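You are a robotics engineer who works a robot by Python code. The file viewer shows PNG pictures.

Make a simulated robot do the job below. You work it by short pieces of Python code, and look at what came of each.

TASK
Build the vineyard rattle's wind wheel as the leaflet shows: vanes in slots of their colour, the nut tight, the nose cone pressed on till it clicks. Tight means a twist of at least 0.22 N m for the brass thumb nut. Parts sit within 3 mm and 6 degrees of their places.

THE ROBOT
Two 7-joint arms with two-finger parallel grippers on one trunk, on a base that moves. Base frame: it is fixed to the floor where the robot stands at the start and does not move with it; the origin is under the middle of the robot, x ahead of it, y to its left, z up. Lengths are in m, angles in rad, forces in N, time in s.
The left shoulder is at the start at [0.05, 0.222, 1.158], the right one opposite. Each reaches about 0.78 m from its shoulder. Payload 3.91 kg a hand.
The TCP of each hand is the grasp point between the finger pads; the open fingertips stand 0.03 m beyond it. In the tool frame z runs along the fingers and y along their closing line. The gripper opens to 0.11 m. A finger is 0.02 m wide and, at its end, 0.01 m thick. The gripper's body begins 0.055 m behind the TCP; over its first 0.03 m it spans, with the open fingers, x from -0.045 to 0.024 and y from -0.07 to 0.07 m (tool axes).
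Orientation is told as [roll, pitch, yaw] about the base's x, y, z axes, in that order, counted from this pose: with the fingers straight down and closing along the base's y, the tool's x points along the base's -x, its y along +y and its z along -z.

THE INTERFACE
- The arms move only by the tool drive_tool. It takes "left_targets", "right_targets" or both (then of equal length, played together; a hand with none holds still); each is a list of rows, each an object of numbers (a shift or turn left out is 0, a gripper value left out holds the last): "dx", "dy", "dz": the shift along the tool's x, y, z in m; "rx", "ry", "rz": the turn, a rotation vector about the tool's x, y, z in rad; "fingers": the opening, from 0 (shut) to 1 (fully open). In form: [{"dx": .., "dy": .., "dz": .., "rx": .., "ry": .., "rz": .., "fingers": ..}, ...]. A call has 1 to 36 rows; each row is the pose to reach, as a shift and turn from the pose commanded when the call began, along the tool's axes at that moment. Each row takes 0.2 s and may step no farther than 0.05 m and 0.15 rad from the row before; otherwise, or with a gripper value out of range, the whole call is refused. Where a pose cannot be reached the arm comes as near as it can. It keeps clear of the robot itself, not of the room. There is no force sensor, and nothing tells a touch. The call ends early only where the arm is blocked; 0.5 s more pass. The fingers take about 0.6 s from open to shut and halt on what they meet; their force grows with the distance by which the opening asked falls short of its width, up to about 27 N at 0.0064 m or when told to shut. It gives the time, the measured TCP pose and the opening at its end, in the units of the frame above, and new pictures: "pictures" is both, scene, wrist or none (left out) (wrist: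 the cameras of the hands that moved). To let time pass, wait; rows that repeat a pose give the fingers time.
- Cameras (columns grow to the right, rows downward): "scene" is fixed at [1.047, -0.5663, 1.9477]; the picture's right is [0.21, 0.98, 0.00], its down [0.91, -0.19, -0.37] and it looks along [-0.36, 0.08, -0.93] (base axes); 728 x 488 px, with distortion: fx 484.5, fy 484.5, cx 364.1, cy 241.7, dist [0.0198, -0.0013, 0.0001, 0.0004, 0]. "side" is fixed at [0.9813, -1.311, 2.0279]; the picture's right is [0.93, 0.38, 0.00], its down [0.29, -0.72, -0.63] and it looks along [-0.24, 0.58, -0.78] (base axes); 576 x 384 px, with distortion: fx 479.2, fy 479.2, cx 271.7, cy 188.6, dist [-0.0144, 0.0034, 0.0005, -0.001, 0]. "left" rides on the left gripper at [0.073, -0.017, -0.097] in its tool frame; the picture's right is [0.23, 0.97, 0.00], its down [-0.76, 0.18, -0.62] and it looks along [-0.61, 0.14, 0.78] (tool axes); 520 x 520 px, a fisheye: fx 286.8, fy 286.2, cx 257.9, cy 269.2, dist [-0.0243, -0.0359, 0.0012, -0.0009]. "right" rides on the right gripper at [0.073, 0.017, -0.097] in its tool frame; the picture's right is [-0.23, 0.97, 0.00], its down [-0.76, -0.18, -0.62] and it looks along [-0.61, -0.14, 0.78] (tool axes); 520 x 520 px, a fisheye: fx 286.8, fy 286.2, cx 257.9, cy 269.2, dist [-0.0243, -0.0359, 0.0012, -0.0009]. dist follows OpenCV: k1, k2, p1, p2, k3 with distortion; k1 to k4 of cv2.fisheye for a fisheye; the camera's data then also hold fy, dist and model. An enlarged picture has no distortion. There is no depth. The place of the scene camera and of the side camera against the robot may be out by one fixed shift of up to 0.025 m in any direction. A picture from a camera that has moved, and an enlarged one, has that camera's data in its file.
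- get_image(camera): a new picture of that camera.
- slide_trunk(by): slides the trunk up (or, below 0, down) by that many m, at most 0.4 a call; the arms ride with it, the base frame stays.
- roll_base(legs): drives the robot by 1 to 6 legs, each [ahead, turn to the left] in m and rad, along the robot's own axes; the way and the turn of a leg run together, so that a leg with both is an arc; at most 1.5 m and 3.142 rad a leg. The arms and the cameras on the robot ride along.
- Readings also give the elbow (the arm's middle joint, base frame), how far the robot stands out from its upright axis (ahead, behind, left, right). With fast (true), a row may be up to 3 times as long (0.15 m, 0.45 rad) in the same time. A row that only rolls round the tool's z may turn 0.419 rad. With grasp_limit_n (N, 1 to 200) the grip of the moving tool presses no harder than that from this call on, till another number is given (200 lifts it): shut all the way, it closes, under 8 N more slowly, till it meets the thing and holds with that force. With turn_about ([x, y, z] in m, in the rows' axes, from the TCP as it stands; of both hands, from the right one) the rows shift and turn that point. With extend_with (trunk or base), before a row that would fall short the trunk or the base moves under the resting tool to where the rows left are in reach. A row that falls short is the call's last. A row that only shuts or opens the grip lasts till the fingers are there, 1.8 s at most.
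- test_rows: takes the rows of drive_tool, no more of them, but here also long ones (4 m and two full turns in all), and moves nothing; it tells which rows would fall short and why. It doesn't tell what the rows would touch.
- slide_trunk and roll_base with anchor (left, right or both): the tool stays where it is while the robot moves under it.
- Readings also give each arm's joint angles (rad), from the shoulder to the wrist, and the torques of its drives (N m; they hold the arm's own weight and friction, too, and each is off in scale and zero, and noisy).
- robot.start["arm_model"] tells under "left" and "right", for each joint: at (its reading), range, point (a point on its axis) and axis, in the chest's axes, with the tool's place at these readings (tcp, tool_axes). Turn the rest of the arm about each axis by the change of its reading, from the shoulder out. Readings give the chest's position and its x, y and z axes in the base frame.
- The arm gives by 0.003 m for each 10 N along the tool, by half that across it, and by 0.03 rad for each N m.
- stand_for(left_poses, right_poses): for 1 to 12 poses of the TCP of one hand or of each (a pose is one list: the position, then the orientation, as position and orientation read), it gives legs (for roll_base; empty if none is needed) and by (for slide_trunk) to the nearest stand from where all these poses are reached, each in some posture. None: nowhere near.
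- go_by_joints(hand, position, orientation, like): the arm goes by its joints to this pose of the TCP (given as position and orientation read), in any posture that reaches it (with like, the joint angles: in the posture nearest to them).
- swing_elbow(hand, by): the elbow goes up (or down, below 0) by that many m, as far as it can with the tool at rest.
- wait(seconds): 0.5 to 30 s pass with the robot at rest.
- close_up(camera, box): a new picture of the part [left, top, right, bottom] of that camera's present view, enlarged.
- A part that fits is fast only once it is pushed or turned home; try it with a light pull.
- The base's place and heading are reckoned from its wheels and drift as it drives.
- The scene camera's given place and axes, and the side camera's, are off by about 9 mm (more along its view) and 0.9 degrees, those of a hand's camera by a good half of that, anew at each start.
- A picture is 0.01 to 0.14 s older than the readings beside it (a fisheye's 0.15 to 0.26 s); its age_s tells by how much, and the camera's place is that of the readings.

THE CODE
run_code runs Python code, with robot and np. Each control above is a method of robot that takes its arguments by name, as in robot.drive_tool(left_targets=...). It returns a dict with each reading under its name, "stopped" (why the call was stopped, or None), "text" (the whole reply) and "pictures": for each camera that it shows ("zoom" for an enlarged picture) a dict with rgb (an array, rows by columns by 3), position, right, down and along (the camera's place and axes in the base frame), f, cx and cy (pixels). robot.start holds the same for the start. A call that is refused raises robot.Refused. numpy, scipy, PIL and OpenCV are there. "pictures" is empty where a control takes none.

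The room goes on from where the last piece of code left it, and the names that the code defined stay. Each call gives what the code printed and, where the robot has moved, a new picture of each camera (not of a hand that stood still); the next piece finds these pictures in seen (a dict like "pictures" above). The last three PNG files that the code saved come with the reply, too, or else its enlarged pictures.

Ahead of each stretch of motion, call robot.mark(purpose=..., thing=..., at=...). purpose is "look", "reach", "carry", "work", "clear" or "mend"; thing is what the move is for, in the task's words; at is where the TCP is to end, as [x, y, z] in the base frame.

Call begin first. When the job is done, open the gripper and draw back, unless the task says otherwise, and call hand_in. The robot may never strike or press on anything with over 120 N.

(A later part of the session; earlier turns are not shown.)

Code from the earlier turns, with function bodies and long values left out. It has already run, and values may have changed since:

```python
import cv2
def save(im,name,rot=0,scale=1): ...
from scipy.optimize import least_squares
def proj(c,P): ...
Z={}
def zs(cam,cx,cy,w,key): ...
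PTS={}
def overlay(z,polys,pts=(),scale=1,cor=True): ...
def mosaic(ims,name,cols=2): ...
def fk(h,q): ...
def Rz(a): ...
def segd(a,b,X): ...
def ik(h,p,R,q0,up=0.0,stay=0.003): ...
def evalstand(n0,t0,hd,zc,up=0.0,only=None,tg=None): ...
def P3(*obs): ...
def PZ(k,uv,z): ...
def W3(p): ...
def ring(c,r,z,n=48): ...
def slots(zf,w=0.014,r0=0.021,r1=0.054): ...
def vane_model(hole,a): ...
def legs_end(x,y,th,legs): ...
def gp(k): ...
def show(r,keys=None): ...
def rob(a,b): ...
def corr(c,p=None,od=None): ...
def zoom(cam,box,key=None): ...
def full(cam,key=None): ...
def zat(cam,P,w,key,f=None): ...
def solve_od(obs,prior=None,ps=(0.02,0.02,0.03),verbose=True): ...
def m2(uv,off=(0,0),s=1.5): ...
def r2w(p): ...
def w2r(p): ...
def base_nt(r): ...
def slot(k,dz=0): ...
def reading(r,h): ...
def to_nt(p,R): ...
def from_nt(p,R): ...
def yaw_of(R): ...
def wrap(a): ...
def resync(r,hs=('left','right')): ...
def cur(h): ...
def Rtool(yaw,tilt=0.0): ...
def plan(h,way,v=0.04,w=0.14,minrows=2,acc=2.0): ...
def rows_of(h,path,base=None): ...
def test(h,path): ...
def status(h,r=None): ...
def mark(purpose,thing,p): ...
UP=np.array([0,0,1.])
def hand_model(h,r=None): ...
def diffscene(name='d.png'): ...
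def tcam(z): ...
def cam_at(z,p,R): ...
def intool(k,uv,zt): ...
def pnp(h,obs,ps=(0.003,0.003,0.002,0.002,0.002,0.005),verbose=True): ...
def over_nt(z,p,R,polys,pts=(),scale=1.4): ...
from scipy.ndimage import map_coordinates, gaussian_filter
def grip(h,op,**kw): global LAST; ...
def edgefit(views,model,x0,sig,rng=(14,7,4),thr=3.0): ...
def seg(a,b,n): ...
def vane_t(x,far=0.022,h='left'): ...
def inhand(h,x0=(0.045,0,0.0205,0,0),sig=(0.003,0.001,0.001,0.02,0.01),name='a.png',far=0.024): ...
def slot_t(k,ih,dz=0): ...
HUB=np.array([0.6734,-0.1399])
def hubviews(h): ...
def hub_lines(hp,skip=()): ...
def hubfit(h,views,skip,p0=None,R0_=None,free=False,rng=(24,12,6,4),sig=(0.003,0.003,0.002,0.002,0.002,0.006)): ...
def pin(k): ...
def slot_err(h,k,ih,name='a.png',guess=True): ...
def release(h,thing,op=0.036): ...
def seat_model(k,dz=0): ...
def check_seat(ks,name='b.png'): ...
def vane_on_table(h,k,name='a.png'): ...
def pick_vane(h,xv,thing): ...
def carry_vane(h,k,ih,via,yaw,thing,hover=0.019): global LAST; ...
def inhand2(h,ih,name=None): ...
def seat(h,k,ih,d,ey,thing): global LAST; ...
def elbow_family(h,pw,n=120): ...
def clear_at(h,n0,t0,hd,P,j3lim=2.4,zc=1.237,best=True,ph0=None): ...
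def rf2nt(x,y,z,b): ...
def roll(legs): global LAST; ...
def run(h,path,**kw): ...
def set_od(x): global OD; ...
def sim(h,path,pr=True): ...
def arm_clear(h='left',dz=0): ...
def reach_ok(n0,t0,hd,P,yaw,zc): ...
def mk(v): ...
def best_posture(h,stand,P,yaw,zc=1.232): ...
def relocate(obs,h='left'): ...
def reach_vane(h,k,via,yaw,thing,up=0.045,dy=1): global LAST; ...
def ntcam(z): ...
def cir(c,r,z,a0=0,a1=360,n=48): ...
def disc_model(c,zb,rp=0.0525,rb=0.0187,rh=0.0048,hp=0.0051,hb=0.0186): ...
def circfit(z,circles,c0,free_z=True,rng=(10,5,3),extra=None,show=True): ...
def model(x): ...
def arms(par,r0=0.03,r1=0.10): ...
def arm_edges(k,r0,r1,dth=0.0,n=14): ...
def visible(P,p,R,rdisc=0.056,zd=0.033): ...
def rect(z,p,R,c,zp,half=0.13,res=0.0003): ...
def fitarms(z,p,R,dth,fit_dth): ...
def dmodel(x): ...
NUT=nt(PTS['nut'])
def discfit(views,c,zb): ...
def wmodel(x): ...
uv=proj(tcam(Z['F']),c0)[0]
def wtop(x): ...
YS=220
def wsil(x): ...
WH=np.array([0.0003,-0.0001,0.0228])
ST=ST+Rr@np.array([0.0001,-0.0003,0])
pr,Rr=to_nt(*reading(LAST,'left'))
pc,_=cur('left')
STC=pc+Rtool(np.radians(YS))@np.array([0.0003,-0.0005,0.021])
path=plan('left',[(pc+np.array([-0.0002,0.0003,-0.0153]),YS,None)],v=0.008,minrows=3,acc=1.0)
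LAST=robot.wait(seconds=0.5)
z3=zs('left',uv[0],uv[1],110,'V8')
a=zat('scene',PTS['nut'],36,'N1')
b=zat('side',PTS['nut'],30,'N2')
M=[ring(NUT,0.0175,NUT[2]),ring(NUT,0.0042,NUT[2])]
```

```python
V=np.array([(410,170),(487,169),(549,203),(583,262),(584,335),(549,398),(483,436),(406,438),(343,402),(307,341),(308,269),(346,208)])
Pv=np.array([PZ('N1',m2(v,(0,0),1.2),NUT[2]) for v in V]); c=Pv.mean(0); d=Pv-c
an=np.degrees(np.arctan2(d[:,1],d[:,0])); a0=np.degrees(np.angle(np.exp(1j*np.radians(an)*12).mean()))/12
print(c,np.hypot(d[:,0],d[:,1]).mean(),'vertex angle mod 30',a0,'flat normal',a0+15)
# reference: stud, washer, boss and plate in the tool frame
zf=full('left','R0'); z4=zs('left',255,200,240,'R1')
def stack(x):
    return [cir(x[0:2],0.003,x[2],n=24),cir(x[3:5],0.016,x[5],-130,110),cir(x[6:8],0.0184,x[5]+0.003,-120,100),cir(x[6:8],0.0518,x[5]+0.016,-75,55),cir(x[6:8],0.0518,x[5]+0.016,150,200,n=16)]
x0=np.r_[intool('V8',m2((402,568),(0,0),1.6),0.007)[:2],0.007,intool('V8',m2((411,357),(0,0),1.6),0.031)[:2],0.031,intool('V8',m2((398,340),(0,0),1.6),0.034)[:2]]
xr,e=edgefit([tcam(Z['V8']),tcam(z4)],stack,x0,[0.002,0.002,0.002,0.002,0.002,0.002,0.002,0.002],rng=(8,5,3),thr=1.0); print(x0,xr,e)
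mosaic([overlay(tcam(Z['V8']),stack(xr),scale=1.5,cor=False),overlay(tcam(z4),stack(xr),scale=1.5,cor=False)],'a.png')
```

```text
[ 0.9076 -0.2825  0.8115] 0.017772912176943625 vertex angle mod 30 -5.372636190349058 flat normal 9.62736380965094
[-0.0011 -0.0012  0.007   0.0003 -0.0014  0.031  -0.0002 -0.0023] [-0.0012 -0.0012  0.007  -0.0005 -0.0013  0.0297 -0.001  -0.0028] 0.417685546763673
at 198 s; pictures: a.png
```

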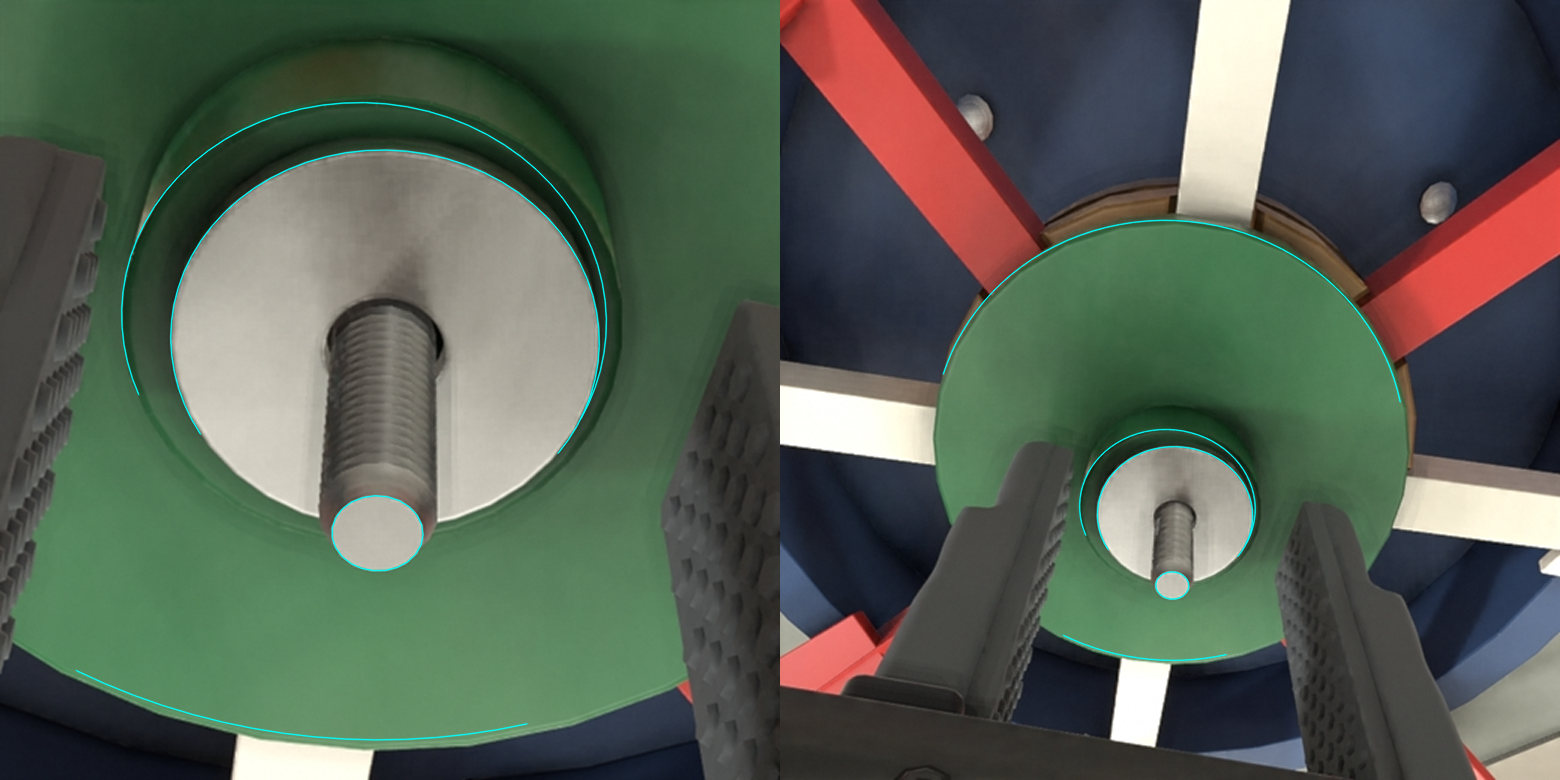

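```python
NUT=np.array([0.9076,-0.2825,0.8115]); p0,y0=cur('left'); REF=(p0.copy(),xr.copy())
way=[(p0+UP*0.04,YS,0.046),(np.array([0.78,-0.205,0.965]),None,None),(np.array([NUT[0]-0.018,NUT[1]+0.01,0.925]),None,0.05),(np.array([NUT[0]-0.001,NUT[1],0.868]),189.6,0.05)]
path=plan('left',way); test('left',path); sim('left',path)
mark('reach','brass thumb nut',[NUT[0],NUT[1],0.833])
run('left',path); LAST=robot.wait(seconds=0.5); status('left')
pr,Rr=to_nt(*reading(LAST,'left'))
z=full('left','F'); c0=Rr.T@(NUT-pr); print(c0); uvn=proj(tcam(z),c0)[0]
z2=zs('left',uvn[0],uvn[1],100,'N3')
RN=0.0178
def poly(c,r,z,th,ks,n=7):
    out=[]
    for k in ks:
        a=th+np.radians(15+30*k); b=a+np.radians(30); A=np.array([c[0]+r*np.cos(a),c[1]+r*np.sin(a),z]); B=np.array([c[0]+r*np.cos(b),c[1]+r*np.sin(b),z]); out.append(seg(A+(B-A)*0.15,B-(B-A)*0.15,n))
    return out
def nmodel(x,far=(3,4,5,6,7),near=(9,10,11,0)): return poly(x[:2],RN,x[2],x[3],far)+poly(x[:2],RN,x[2]+x[4],x[3],near)+[cir(x[:2],x[5],x[2],-100,80,n=20)]
xn,e=edgefit([tcam(z2)],nmodel,np.r_[c0,0,0.010,0.0042],[0.004,0.004,0.003,0.05,0.0005,0.0004],rng=(22,10,5,3),thr=1.5); print(xn,e)
b=zat('side',W3(NUT+UP*0.02),50,'H2')
mosaic([overlay(tcam(z2),nmodel(xn),scale=1.4,cor=False),overlay(b,hand_model('left'),scale=1.4)],'a.png')
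```

```text
12 rows; every row is in reach
[ 0.6716 -0.1402  0.9245] 220 [ 1.07  1.74 -1.59  2.31 -1.87  1.14  2.3 ] e 0.000 elbow [0.66 0.12 1.24] clear arm 0.238 hand 0.159
[ 0.7308 -0.1755  0.9637] 214 [ 1.17  1.64 -1.45  2.11 -1.69  1.32  2.04] e 0.000 elbow [0.68 0.1  1.23] clear arm 0.209 hand 0.129
[ 0.8242 -0.2322  0.9584] 204 [ 1.22  1.36 -1.41  1.63 -1.65  1.39  1.65] e 0.000 elbow [0.71 0.03 1.2 ] clear arm 0.181 hand 0.105
[ 0.9003 -0.2789  0.9033] 193 [ 1.19  1.04 -1.42  1.03 -1.65  1.32  1.19] e 0.000 elbow [ 0.72 -0.06  1.17] clear arm 0.186 hand 0.158
[ 0.9066 -0.2825  0.868 ] 190 [ 1.14  0.95 -1.42  0.89 -1.63  1.25  1.06] e 0.000 elbow [ 0.72 -0.08  1.15] clear arm 0.182 hand 0.179
min clear [0.1807 0.1045]
NOTE ["left joints allow a turn about the tool's z of: [4.014, -1.92]"]
left t 200.5 at [ 0.9051 -0.2812  0.8688] yaw 189.71 err mm [-1.5  1.3  0.8] mrad [-2. -1.  2.] open 0.0496 
  q [1.124, 0.958, -1.408, 0.883, -1.635, 1.248, 1.054] elbow [ 0.7211 -0.0817  1.1512] chest z 1.2287 tq [11.67, 3.79, 4.66, 0.07, 0.08, 0.08, 0.12]
left t 201.0 at [ 0.9046 -0.2819  0.8678] yaw 189.71 err mm [-2.   0.6 -0.2] mrad [-3. -1.  2.] open 0.0496 
  q [1.124, 0.96, -1.41, 0.888, -1.635, 1.248, 1.058] elbow [ 0.7211 -0.0817  1.1512] chest z 1.2287 tq [11.06, 4.78, 4.65, -0.15, -0.01, 0.04, 0.1]
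[0.0028 0.0009 0.0563]
[-0.0013  0.0026  0.0613  0.0005  0.0131  0.0043] 0.6050078572590931
at 201 s; pictures: scene, left, side, a.png
```

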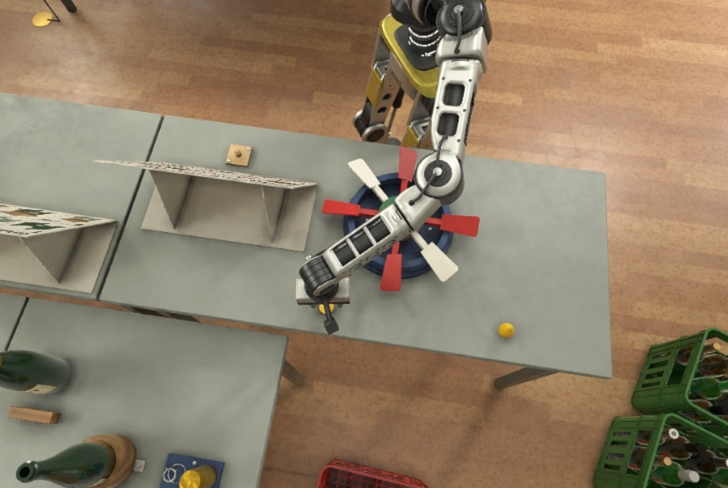

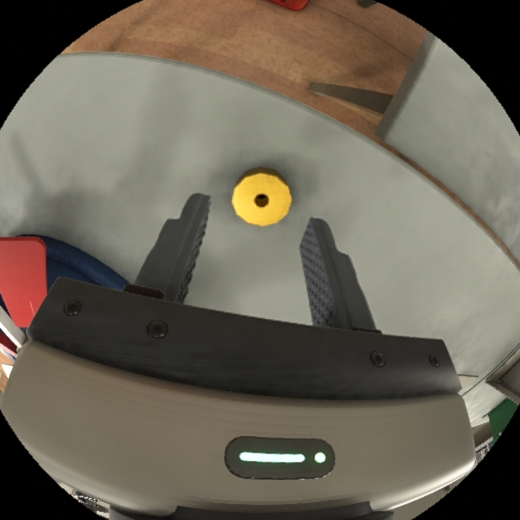

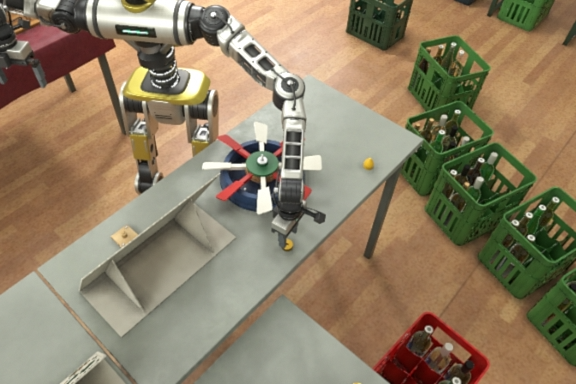

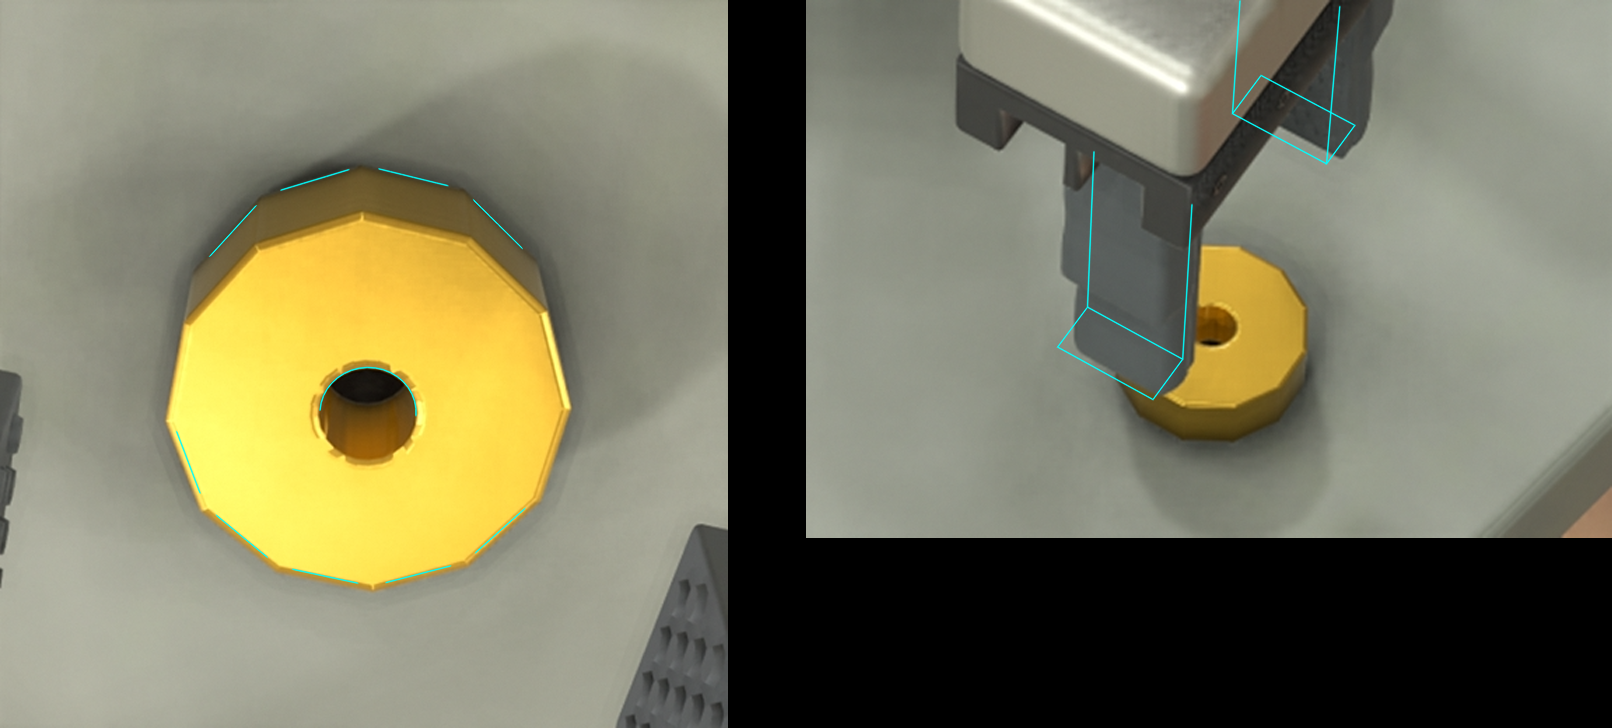

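```python
def nut_edges(c,R_,zt,h,th,campos,ch=0.0005):
    """top face outline, and the bottom edges that face the camera"""
    az=np.arctan2(campos[1]-c[1],campos[0]-c[0]); out=[]
    for k in range(12):
        nrm=th+np.radians(30*(k+1)); cs=np.cos(nrm-az)
        if cs>0.6: out+=poly(c,R_,zt+h,th,[k]); out+=poly(c,R_,zt+np.sign(h)*ch,th,[k])
        elif cs<-0.3: out+=poly(c,R_-ch*0.5,zt+np.sign(h)*ch*0.5,th,[k])
    return out
def multifit(views,model,x0,sig,rng=(8,4,2.5)):
    x=np.array(x0,float); x0=x.copy(); sig=np.array(sig,float); ims=[gaussian_filter(v['rgb'].astype(float),(0.8,0.8,0)) for v in views]
    for rg in rng:
        data=[]
        for i_,(v,im) in enumerate(zip(views,ims)):
            for j,P in enumerate(model(x,i_)):
                uv=proj(v,P); tg=np.gradient(uv,axis=0); tg/=np.linalg.norm(tg,axis=1)[:,None]; nr=np.c_[-tg[:,1],tg[:,0]]
                s=np.arange(-rg,rg+0.01,0.25); Q=uv[:,None]+nr[:,None]*s[None,:,None]
                pr_=np.stack([map_coordinates(im[...,c_],[Q[...,1],Q[...,0]],order=1,mode='nearest') for c_ in range(3)],-1)
                gr=gaussian_filter(np.linalg.norm(np.gradient(pr_,axis=1),axis=2),(0,2)); i=gr.argmax(1); ok=(i>0)&(i<len(s)-1)
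                data.append((i_,j,ok,uv+nr*s[i][:,None],nr))
        def f(x):
            Ms=[model(x,i_) for i_ in range(len(views))]
            return np.concatenate([((proj(views[i_],Ms[i_][j])-q)*nr).sum(1)[ok] for i_,j,ok,q,nr in data]+[(x-x0)/sig])
        x=least_squares(f,x,x_scale=sig,loss='cauchy').x
    return x
vs=[ntcam(Z['N1']),ntcam(Z['N2']),tcam(Z['N3'])]; th0=np.radians(9.6)
def pick(c,th,campos):
    az=np.arctan2(campos[1]-c[1],campos[0]-c[0]); cs=np.cos(th+np.radians(30*(np.arange(12)+1))-az); return np.where(cs>0.6)[0],np.where(cs<-0.3)[0]
sel=[pick(NUT,th0,vs[0]['position']),pick(NUT,th0,vs[1]['position']),pick([0,0],0,vs[2]['position'])]
def nm(x,i):
    near,far=sel[i]; R_,h=x[0],x[1]
    c,zt,th,s=((x[2:4],x[4],x[5],-1) if i<2 else (x[6:8],x[8],x[9],1))
    return poly(c,R_,zt+s*h,th,near)+poly(c,R_,zt+s*0.0005,th,near)+poly(c,R_,zt+s*0.0005,th,far)
xx=multifit(vs,nm,[0.018,0.011,NUT[0],NUT[1],0.8118,th0,-0.0003,0.0024,0.0595,0],[0.001,0.002,0.002,0.002,0.002,0.03,0.003,0.003,0.004,0.03],rng=(7,4,3)); print(xx)
mosaic([overlay(v,nm(xx,i),scale=1.2,cor=False) for i,v in enumerate(vs)],'a.png')
```

```text
[ 0.0174  0.0128  0.9074 -0.2827  0.8113  0.1682  0.0009  0.0023  0.0562 -0.0071]
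at 201 s; pictures: a.png
```

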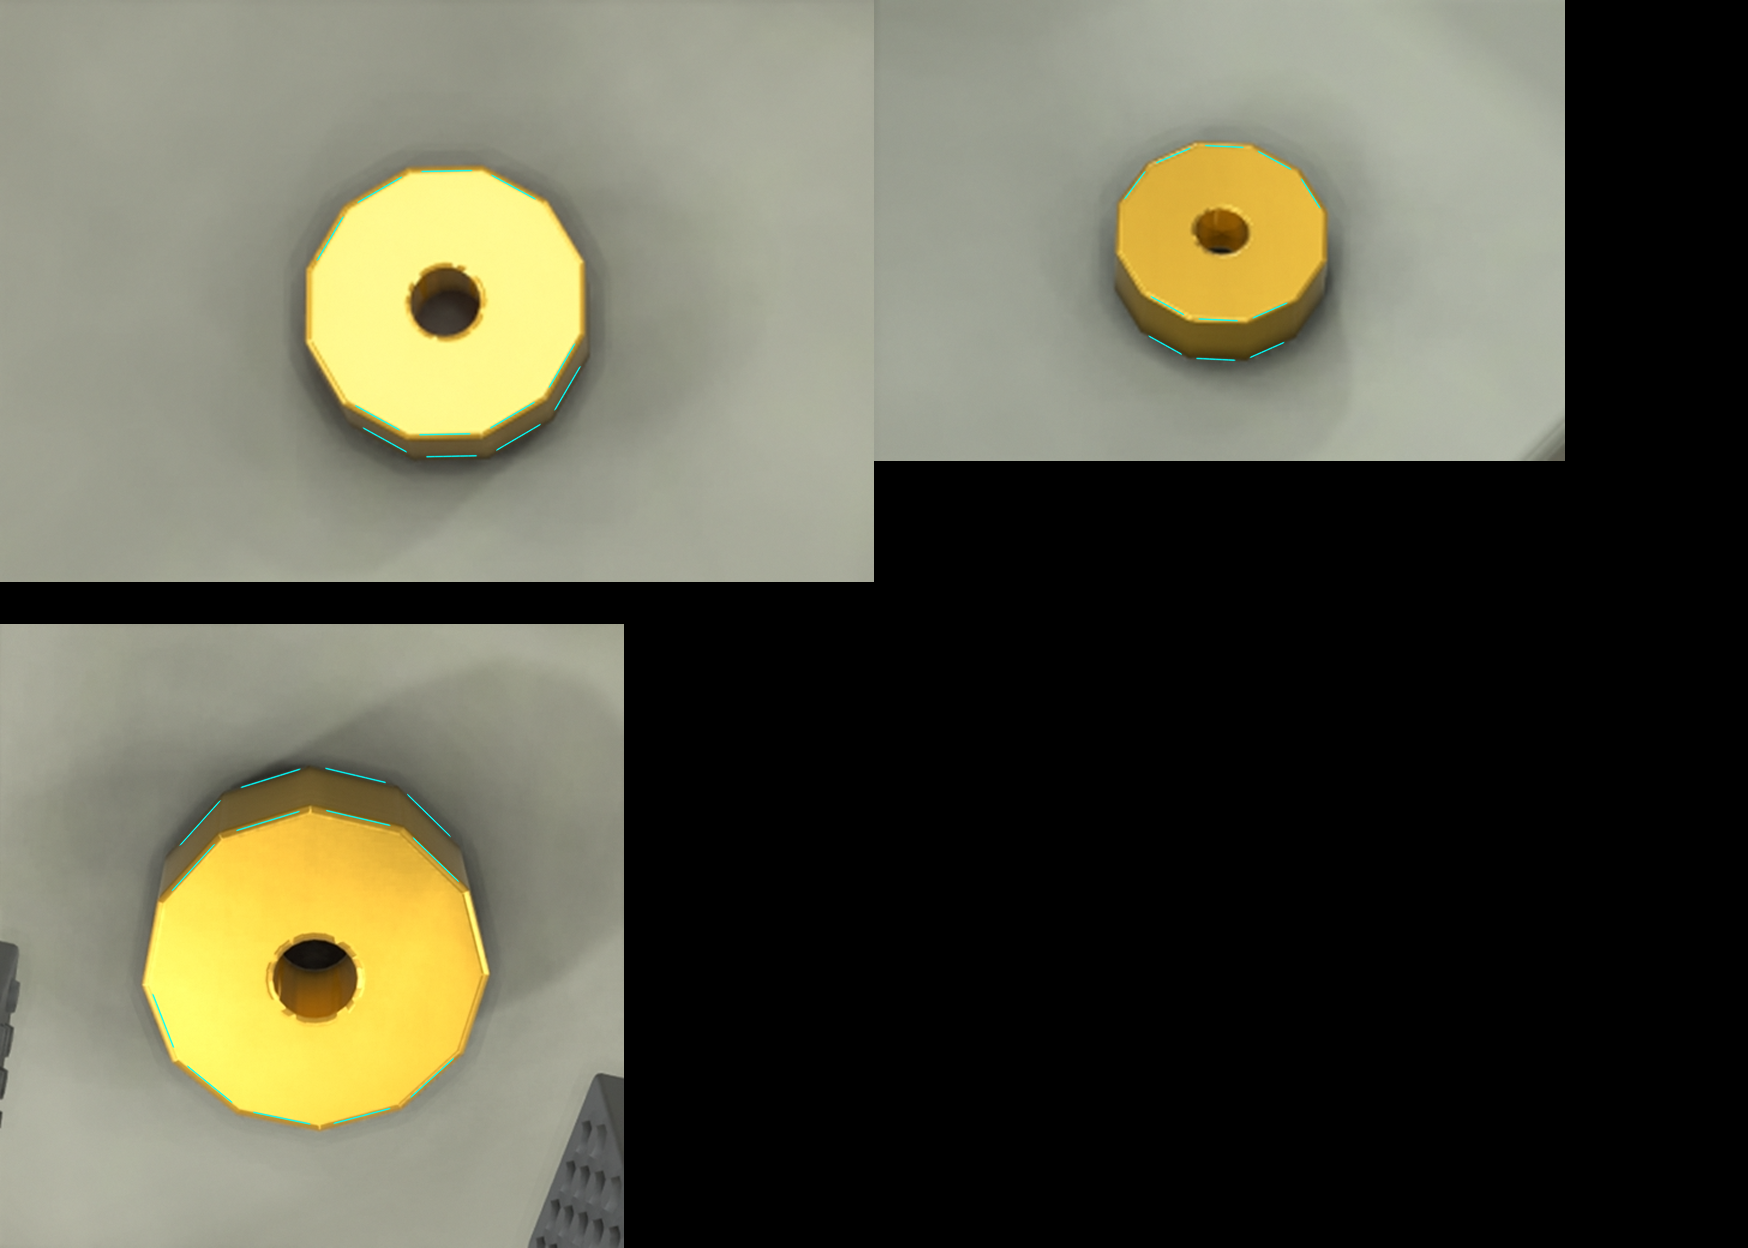

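```python
pc,_=cur('left'); tgt=pc+Rr@np.array([0.0009,0.0023,0]); tgt[2]=pc[2]-0.0345
path=plan('left',[(tgt,190.0,0.045)],v=0.016,minrows=4)
run('left',path); LAST=robot.wait(seconds=0.5); status('left')
uvn=proj(tcam(Z['F']),np.array([0,0,0.024]))[0]
z2=zs('left',uvn[0],uvn[1],120,'N4')
def nin(x,far=(4,5,6),near=(10,11,0)): return poly(x[:2],0.0174,x[2],x[3],far)+poly(x[:2],0.0174,x[2],x[3],near)+[cir(x[:2],x[4],x[2],-90,70,n=20)]
def nall(x): return poly(x[:2],0.0174,x[2],x[3],range(12))+[cir(x[:2],x[4],x[2],-90,70,n=20)]
xn=multifit([tcam(z2)],lambda x,i:nall(x),np.r_[0,0,0.0217,0,0.0042],[0.003,0.003,0.003,0.05,0.0004],rng=(16,8,4,3)); print(xn)
b=zat('side',W3(NUT),34,'H2')
mosaic([overlay(tcam(z2),nall(xn),scale=1.4,cor=False),cv2.resize(b['rgb'],None,fx=1.4,fy=1.4)],'a.png')
```

```text
NOTE ["left joints allow a turn about the tool's z of: [4.014, -1.92]"]
left t 202.5 at [ 0.9069 -0.2858  0.8343] yaw 190.29 err mm [-1.  -1.2  0.8] mrad [-4.  3.  5.] open 0.0451 
  q [1.073, 0.862, -1.405, 0.73, -1.62, 1.187, 0.998] elbow [ 0.7128 -0.1054  1.1332] chest z 1.2287 tq [11.42, 4.1, 3.8, -0.4, 0.02, -0.01, 0.05]
left t 203.0 at [ 0.9067 -0.286   0.8342] yaw 190.17 err mm [-1.1 -1.4  0.7] mrad [-2.  4.  3.] open 0.0451 
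  q [1.073, 0.862, -1.405, 0.73, -1.62, 1.187, 0.998] elbow [ 0.7128 -0.1054  1.1332] chest z 1.2287 tq [11.78, 4.49, 4.03, -0.09, -0.01, 0.03, 0.05]
[ 0.0002 -0.0029  0.0223 -0.003   0.003 ]
at 203 s; pictures: scene, left, side, a.png
```

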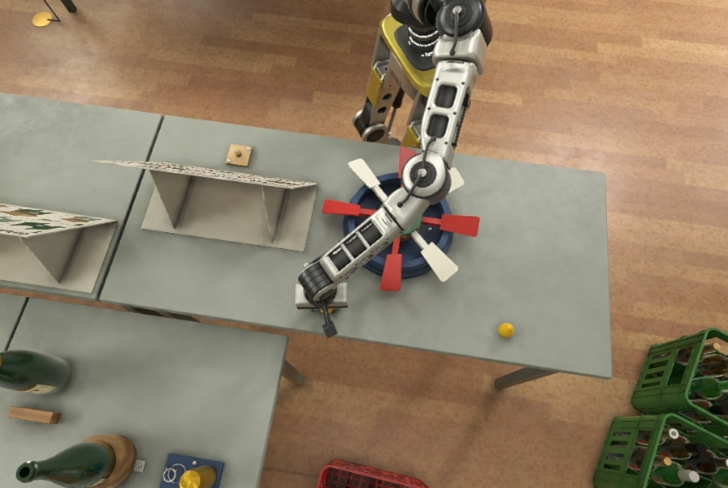

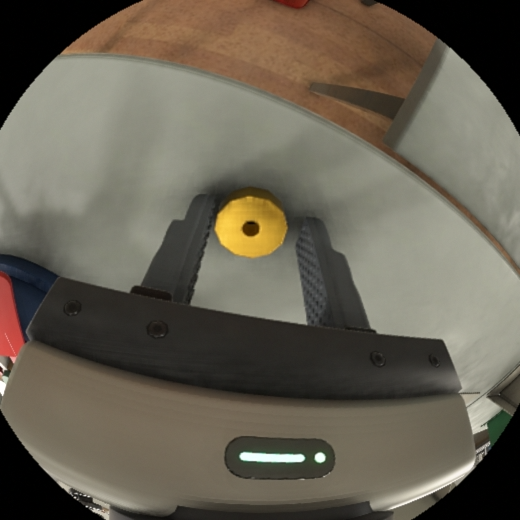

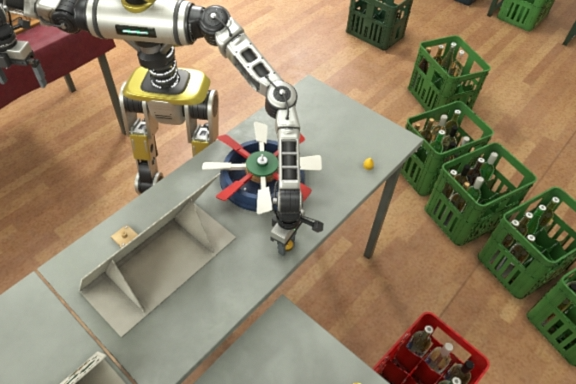

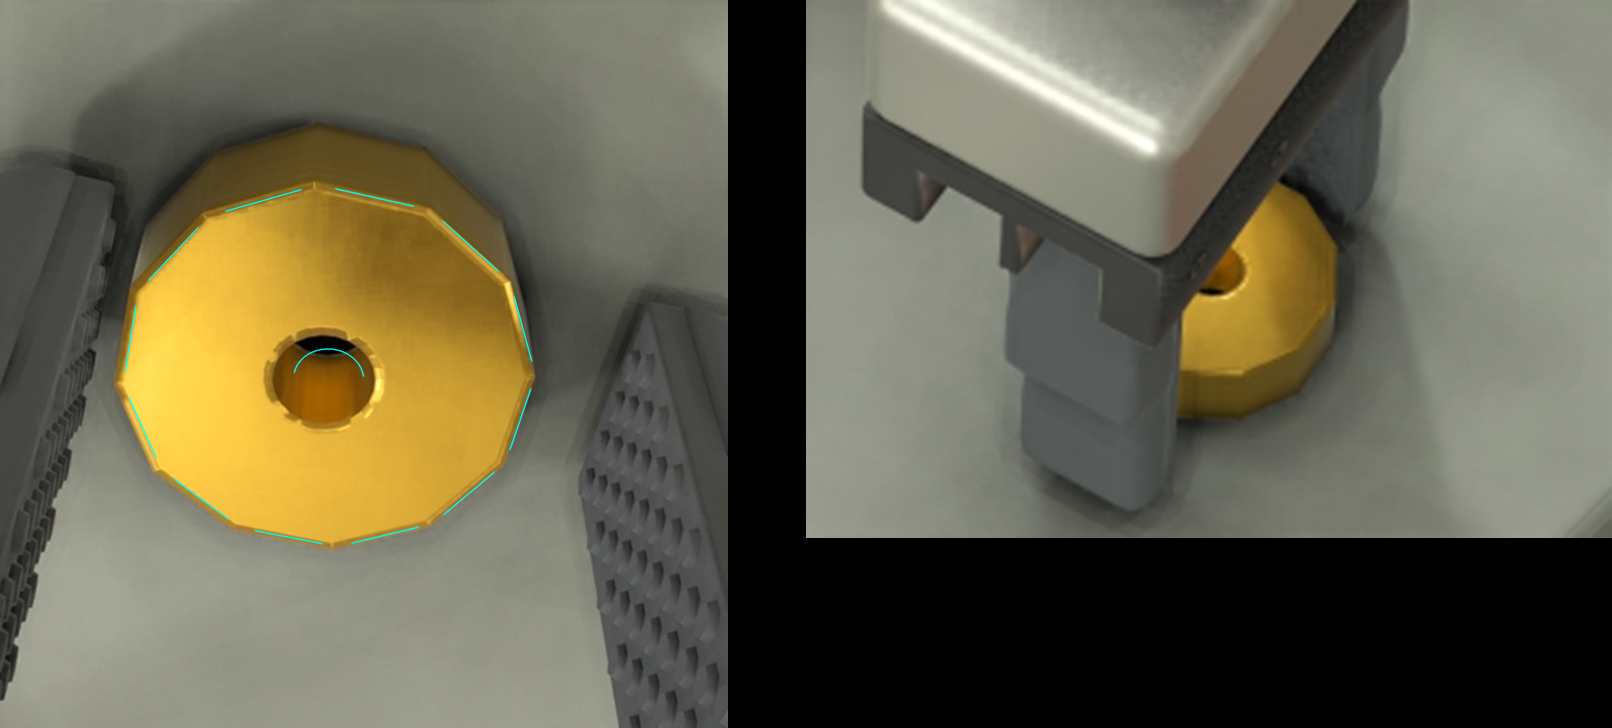

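```python
grip('left',0.0); LAST=robot.wait(seconds=0.5); status('left')
z2=zs('left',uvn[0],uvn[1],120,'N5')
def nall(x): return poly(x[:2],0.0174,x[2],x[3],[0,3,4,5,6,7,9,10,11,1])+[cir(x[:2],0.0043,x[2]+0.0005,-100,80,n=20)]
xn=multifit([tcam(z2)],lambda x,i:nall(x),np.r_[0.0002,-0.0002,0.0217,0],[0.003,0.003,0.003,0.05],rng=(8,4,3)); print(xn)
save(overlay(tcam(z2),nall(xn),scale=1.8,cor=False),'a.png')
p0,y0=cur('left'); YN=240
SC=np.array([0.6706,-0.1400,0.9090])
way=[(p0+UP*0.04,190,None),(np.array([0.87,-0.26,0.935]),None,None),(np.array([0.77,-0.2,0.958]),None,None),(np.array([SC[0],SC[1],0.952]),YN,None)]
path=plan('left',way); test('left',path); sim('left',path)
```

```text
left opening 0.0345 t 203.6 
left t 204.1 at [ 0.9067 -0.2858  0.8343] yaw 189.60 err mm [-1.2 -1.2  0.8] mrad [-1.  2. -7.] open 0.0345 
  q [1.073, 0.862, -1.407, 0.73, -1.62, 1.189, 0.99] elbow [ 0.7128 -0.1054  1.1332] chest z 1.2287 tq [11.73, 4.83, 3.84, -0.14, -0.04, 0.03, 0.08]
[-0.001  -0.      0.0243  0.0097]
11 rows; every row is in reach
[ 0.9079 -0.2846  0.8436] 190 [ 1.09  0.89 -1.41  0.78 -1.63  1.21  1.02] e 0.000 elbow [ 0.71 -0.1   1.14] clear arm 0.177 hand 0.191
[ 0.871  -0.2607  0.9344] 203 [ 1.2   1.18 -1.4   1.3  -1.66  1.37  1.49] e 0.000 elbow [ 0.72 -0.02  1.18] clear arm 0.182 hand 0.125
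[ 0.7718 -0.2011  0.958 ] 221 [ 1.16  1.52 -1.42  1.9  -1.68  1.34  2.09] e 0.000 elbow [0.69 0.07 1.22] clear arm 0.187 hand 0.095
[ 0.6788 -0.145   0.9534] 239 [ 1.1   1.76 -1.51  2.32 -1.79  1.22  2.58] e 0.000 elbow [0.66 0.12 1.25] clear arm 0.240 hand 0.128
[ 0.6706 -0.14    0.952 ] 240 [ 1.09  1.78 -1.52  2.35 -1.8   1.2   2.62] e 0.000 elbow [0.65 0.13 1.25] clear arm 0.246 hand 0.133
min clear [0.1773 0.0946]
at 204 s; pictures: scene, left, side, a.png
```

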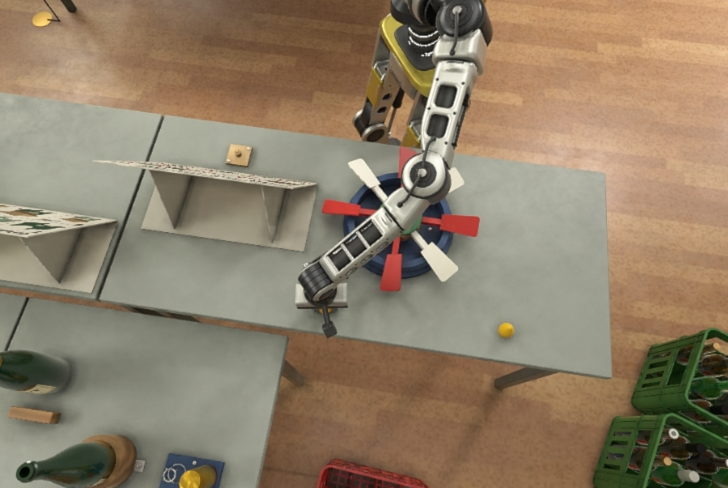

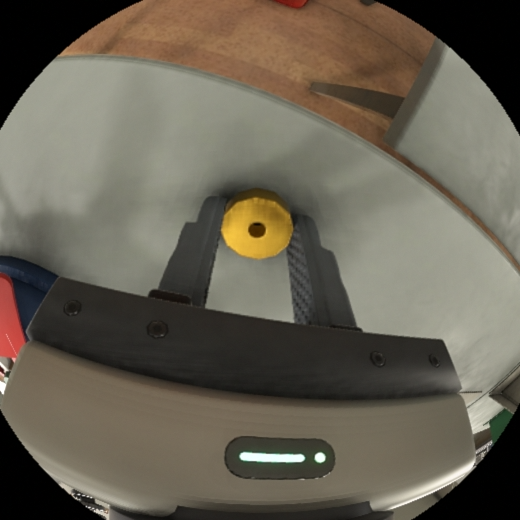

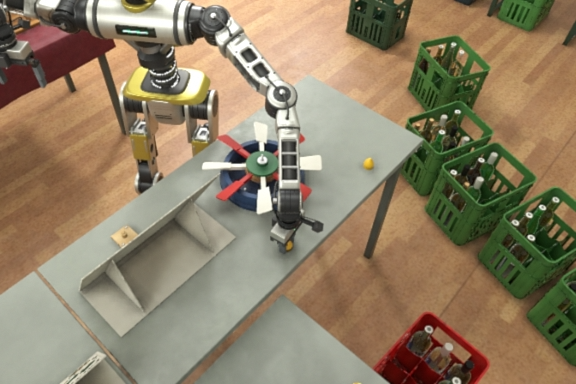

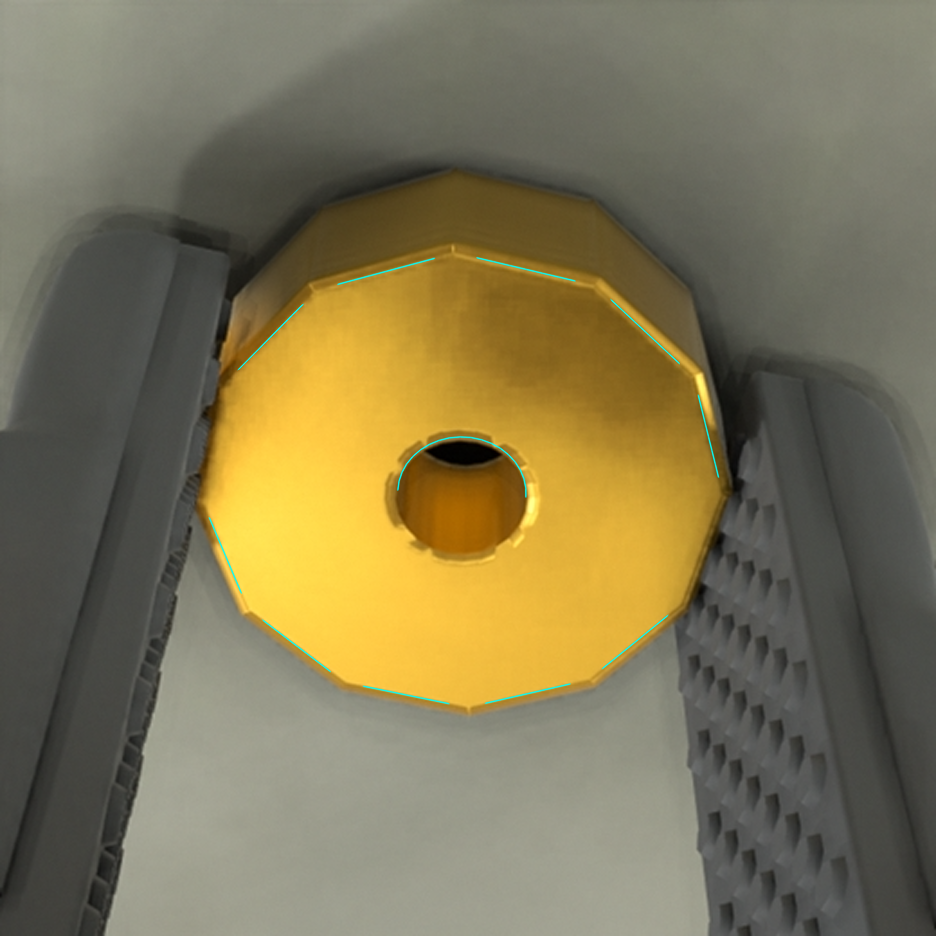

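```python
NH=np.array([-0.0007,0.0,0.0238]); NHH=0.0113
g=SC-Rtool(np.radians(YN))@np.array([NH[0],NH[1],0])
way=[(p0+UP*0.04,190,None),(np.array([0.87,-0.26,0.935]),None,None),(np.array([0.77,-0.2,0.958]),None,None),(np.array([g[0],g[1],0.9515]),YN,None)]
path=plan('left',way)
mark('carry','brass thumb nut',[g[0],g[1],0.942])
run('left',path); LAST=robot.wait(seconds=0.5); status('left')
pr,Rr=to_nt(*reading(LAST,'left')); pc,_=cur('left')
z3=zs('left',uvn[0],uvn[1]-25,130,'N6'); z4=zs('left',255,190,240,'N7')
def stackw(c):  # nt frame, about the stud tip c
    R2=Rtool(np.radians(220)); w=c+R2@np.array([0.0003,-0.0001,0.0237]); b=c+R2@np.array([-0.0002,-0.0012,0.0267])
    return [cir(c,0.003,c[2]),cir(w,0.016,w[2]),cir(c,0.004,w[2]),cir(b,0.0187,b[2]),cir(b,0.0518,b[2]-0.013)]
mosaic([overlay(cam_at(z,pc,Rr),stackw(SC),scale=1.6,cor=False) for z in (z3,z4)],'a.png')
```

```text
NOTE ["left joints allow a turn about the tool's z of: [5.585, -0.349]"]
left t 206.7 at [ 0.6728 -0.1404  0.9498] yaw 240.14 err mm [ 1.8 -1.  -1.7] mrad [ 1. -2.  2.] open 0.0345 
  q [1.079, 1.792, -1.501, 2.344, -1.794, 1.206, 2.618] elbow [0.6549 0.128  1.2465] chest z 1.2254 tq [2.6, 3.87, 4.79, 0.39, 0.04, 0.11, 0.05]
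left t 207.2 at [ 0.6732 -0.1406  0.9497] yaw 240.03 err mm [ 2.3 -1.2 -1.8] mrad [ 2. -1.  0.] open 0.0345 
  q [1.079, 1.791, -1.501, 2.34, -1.792, 1.206, 2.615] elbow [0.6514 0.1279 1.2477] chest z 1.2254 tq [2.99, 3.85, 4.71, 0.42, -0.01, 0.05, 0.04]
at 207 s; pictures: scene, left, side, a.png
```

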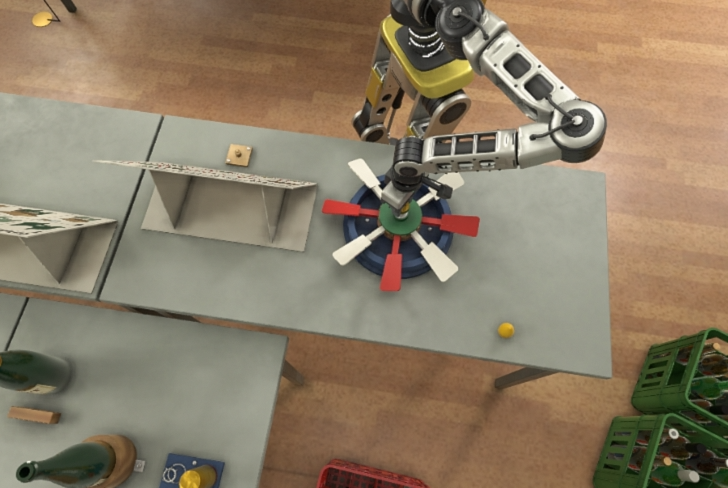

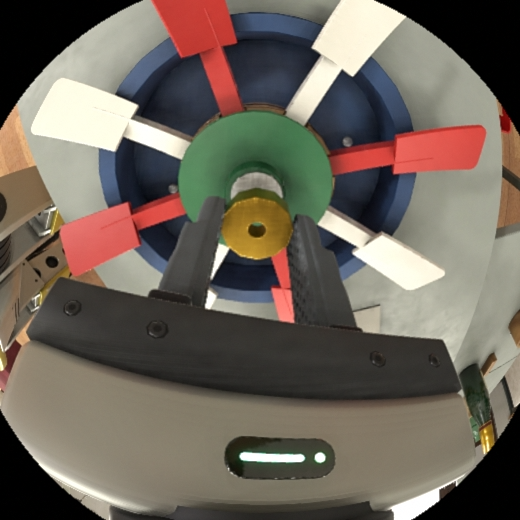

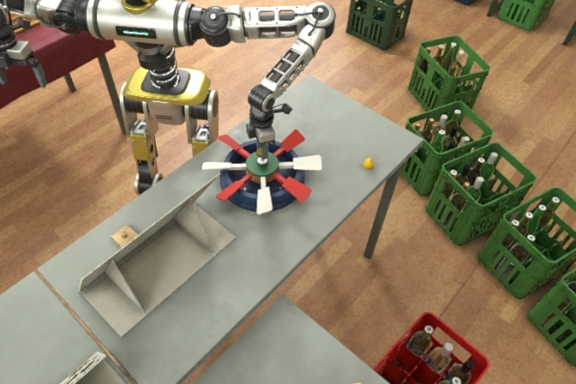

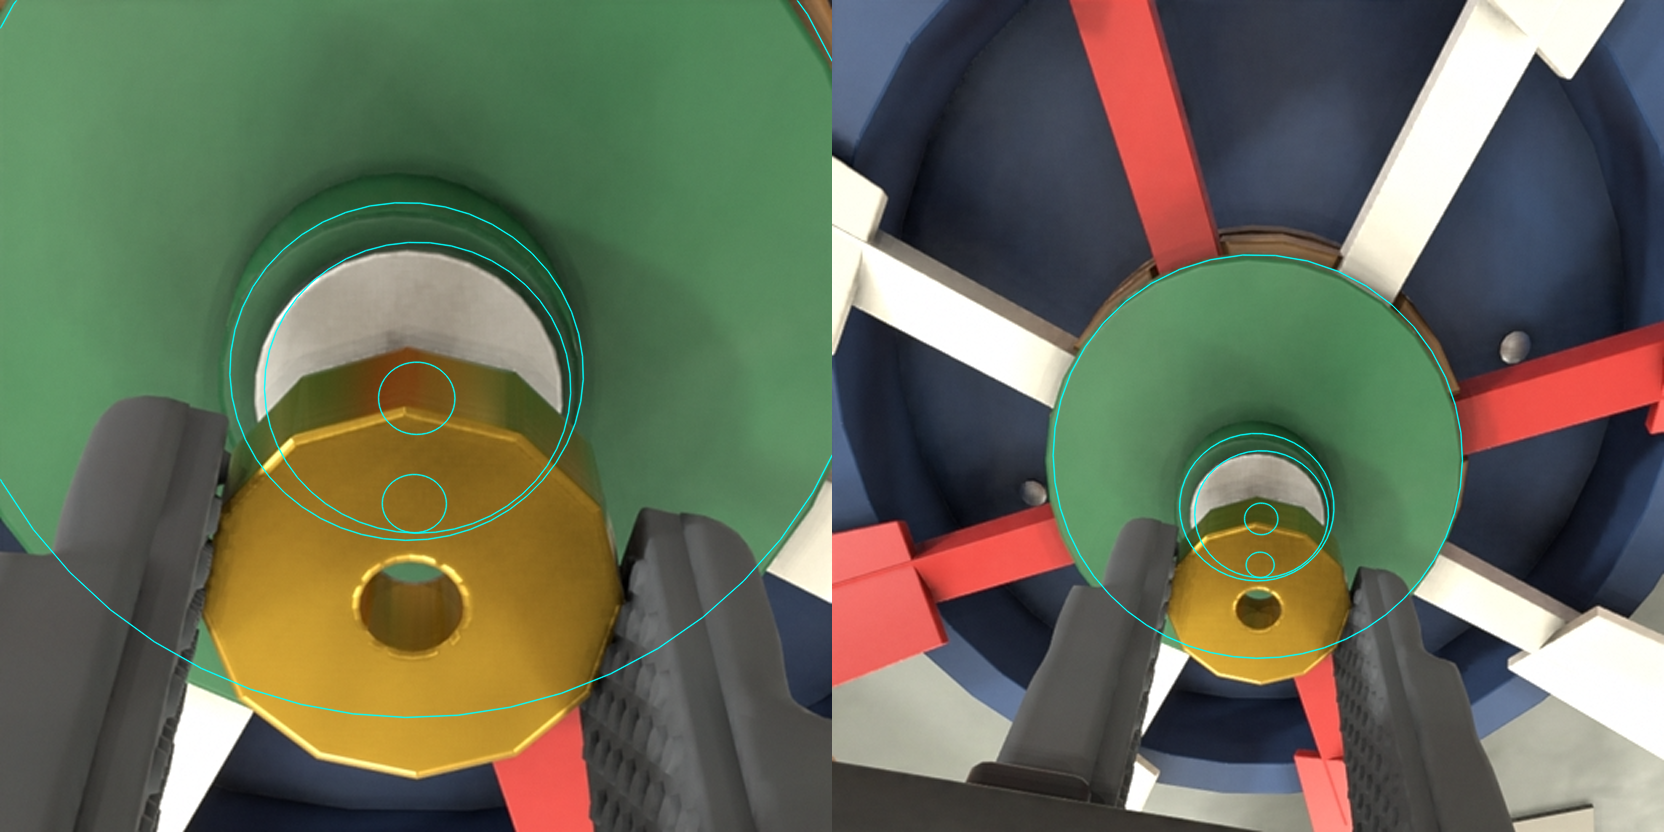

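```python
def sm(x,yaw,full_):
    Q=Rtool(np.radians(yaw)).T@Rtool(np.radians(220)); w=np.array(x[:3]); b=w+Q@np.array([x[3],x[4],0])
    L=[cir(w,0.0158,w[2],-95 if not full_ else -130,70 if not full_ else 110),cir(b,x[5],w[2]+x[6]+0.007,-60,35),cir(b,x[5],w[2]+x[6],-120,-85,n=16),cir(b,x[5],w[2]+x[6],65,95,n=16)]
    return L
def both(x,i):
    if i<2: return sm(np.r_[x[0:3],x[6:10]],220,True)[(0 if i==0 else 1):(1 if i==0 else 4)]+([cir(x[10:12],0.003,x[2]-x[12],n=24)] if i==0 else [])
    return sm(np.r_[x[3:6],x[6:10]],240,False)[(0 if i==2 else 1):(1 if i==2 else 4)]
vs=[tcam(Z[k]) for k in ('V8','R1','N6','N7')]
xx=multifit(vs,both,[-0.0005,-0.0013,0.0297,-0.0015,-0.001,0.065,-0.0005,-0.0012,0.052,0.015,-0.0012,-0.0012,0.0237],[0.003]*6+[0.001,0.001,0.0003,0.0005,0.002,0.002,0.001],rng=(7,4,2.5)); print(xx)
a=zat('scene',W3(np.r_[HUB[:2],0.91]),36,'C3'); b=zat('side',W3(np.r_[HUB[:2],0.91]),30,'C4')
mosaic([overlay(vs[2],both(xx,2),scale=1.2,cor=False),overlay(vs[3],both(xx,3),scale=1.2,cor=False),cv2.resize(a['rgb'],None,fx=1.2,fy=1.2),cv2.resize(b['rgb'],None,fx=1.5,fy=1.5)],'a.png')
```

```text
[ 0.0002 -0.0014  0.0286 -0.0003 -0.001   0.0631 -0.0008 -0.0009  0.0507  0.0124 -0.0012 -0.0012  0.0216]
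at 207 s; pictures: a.png
```

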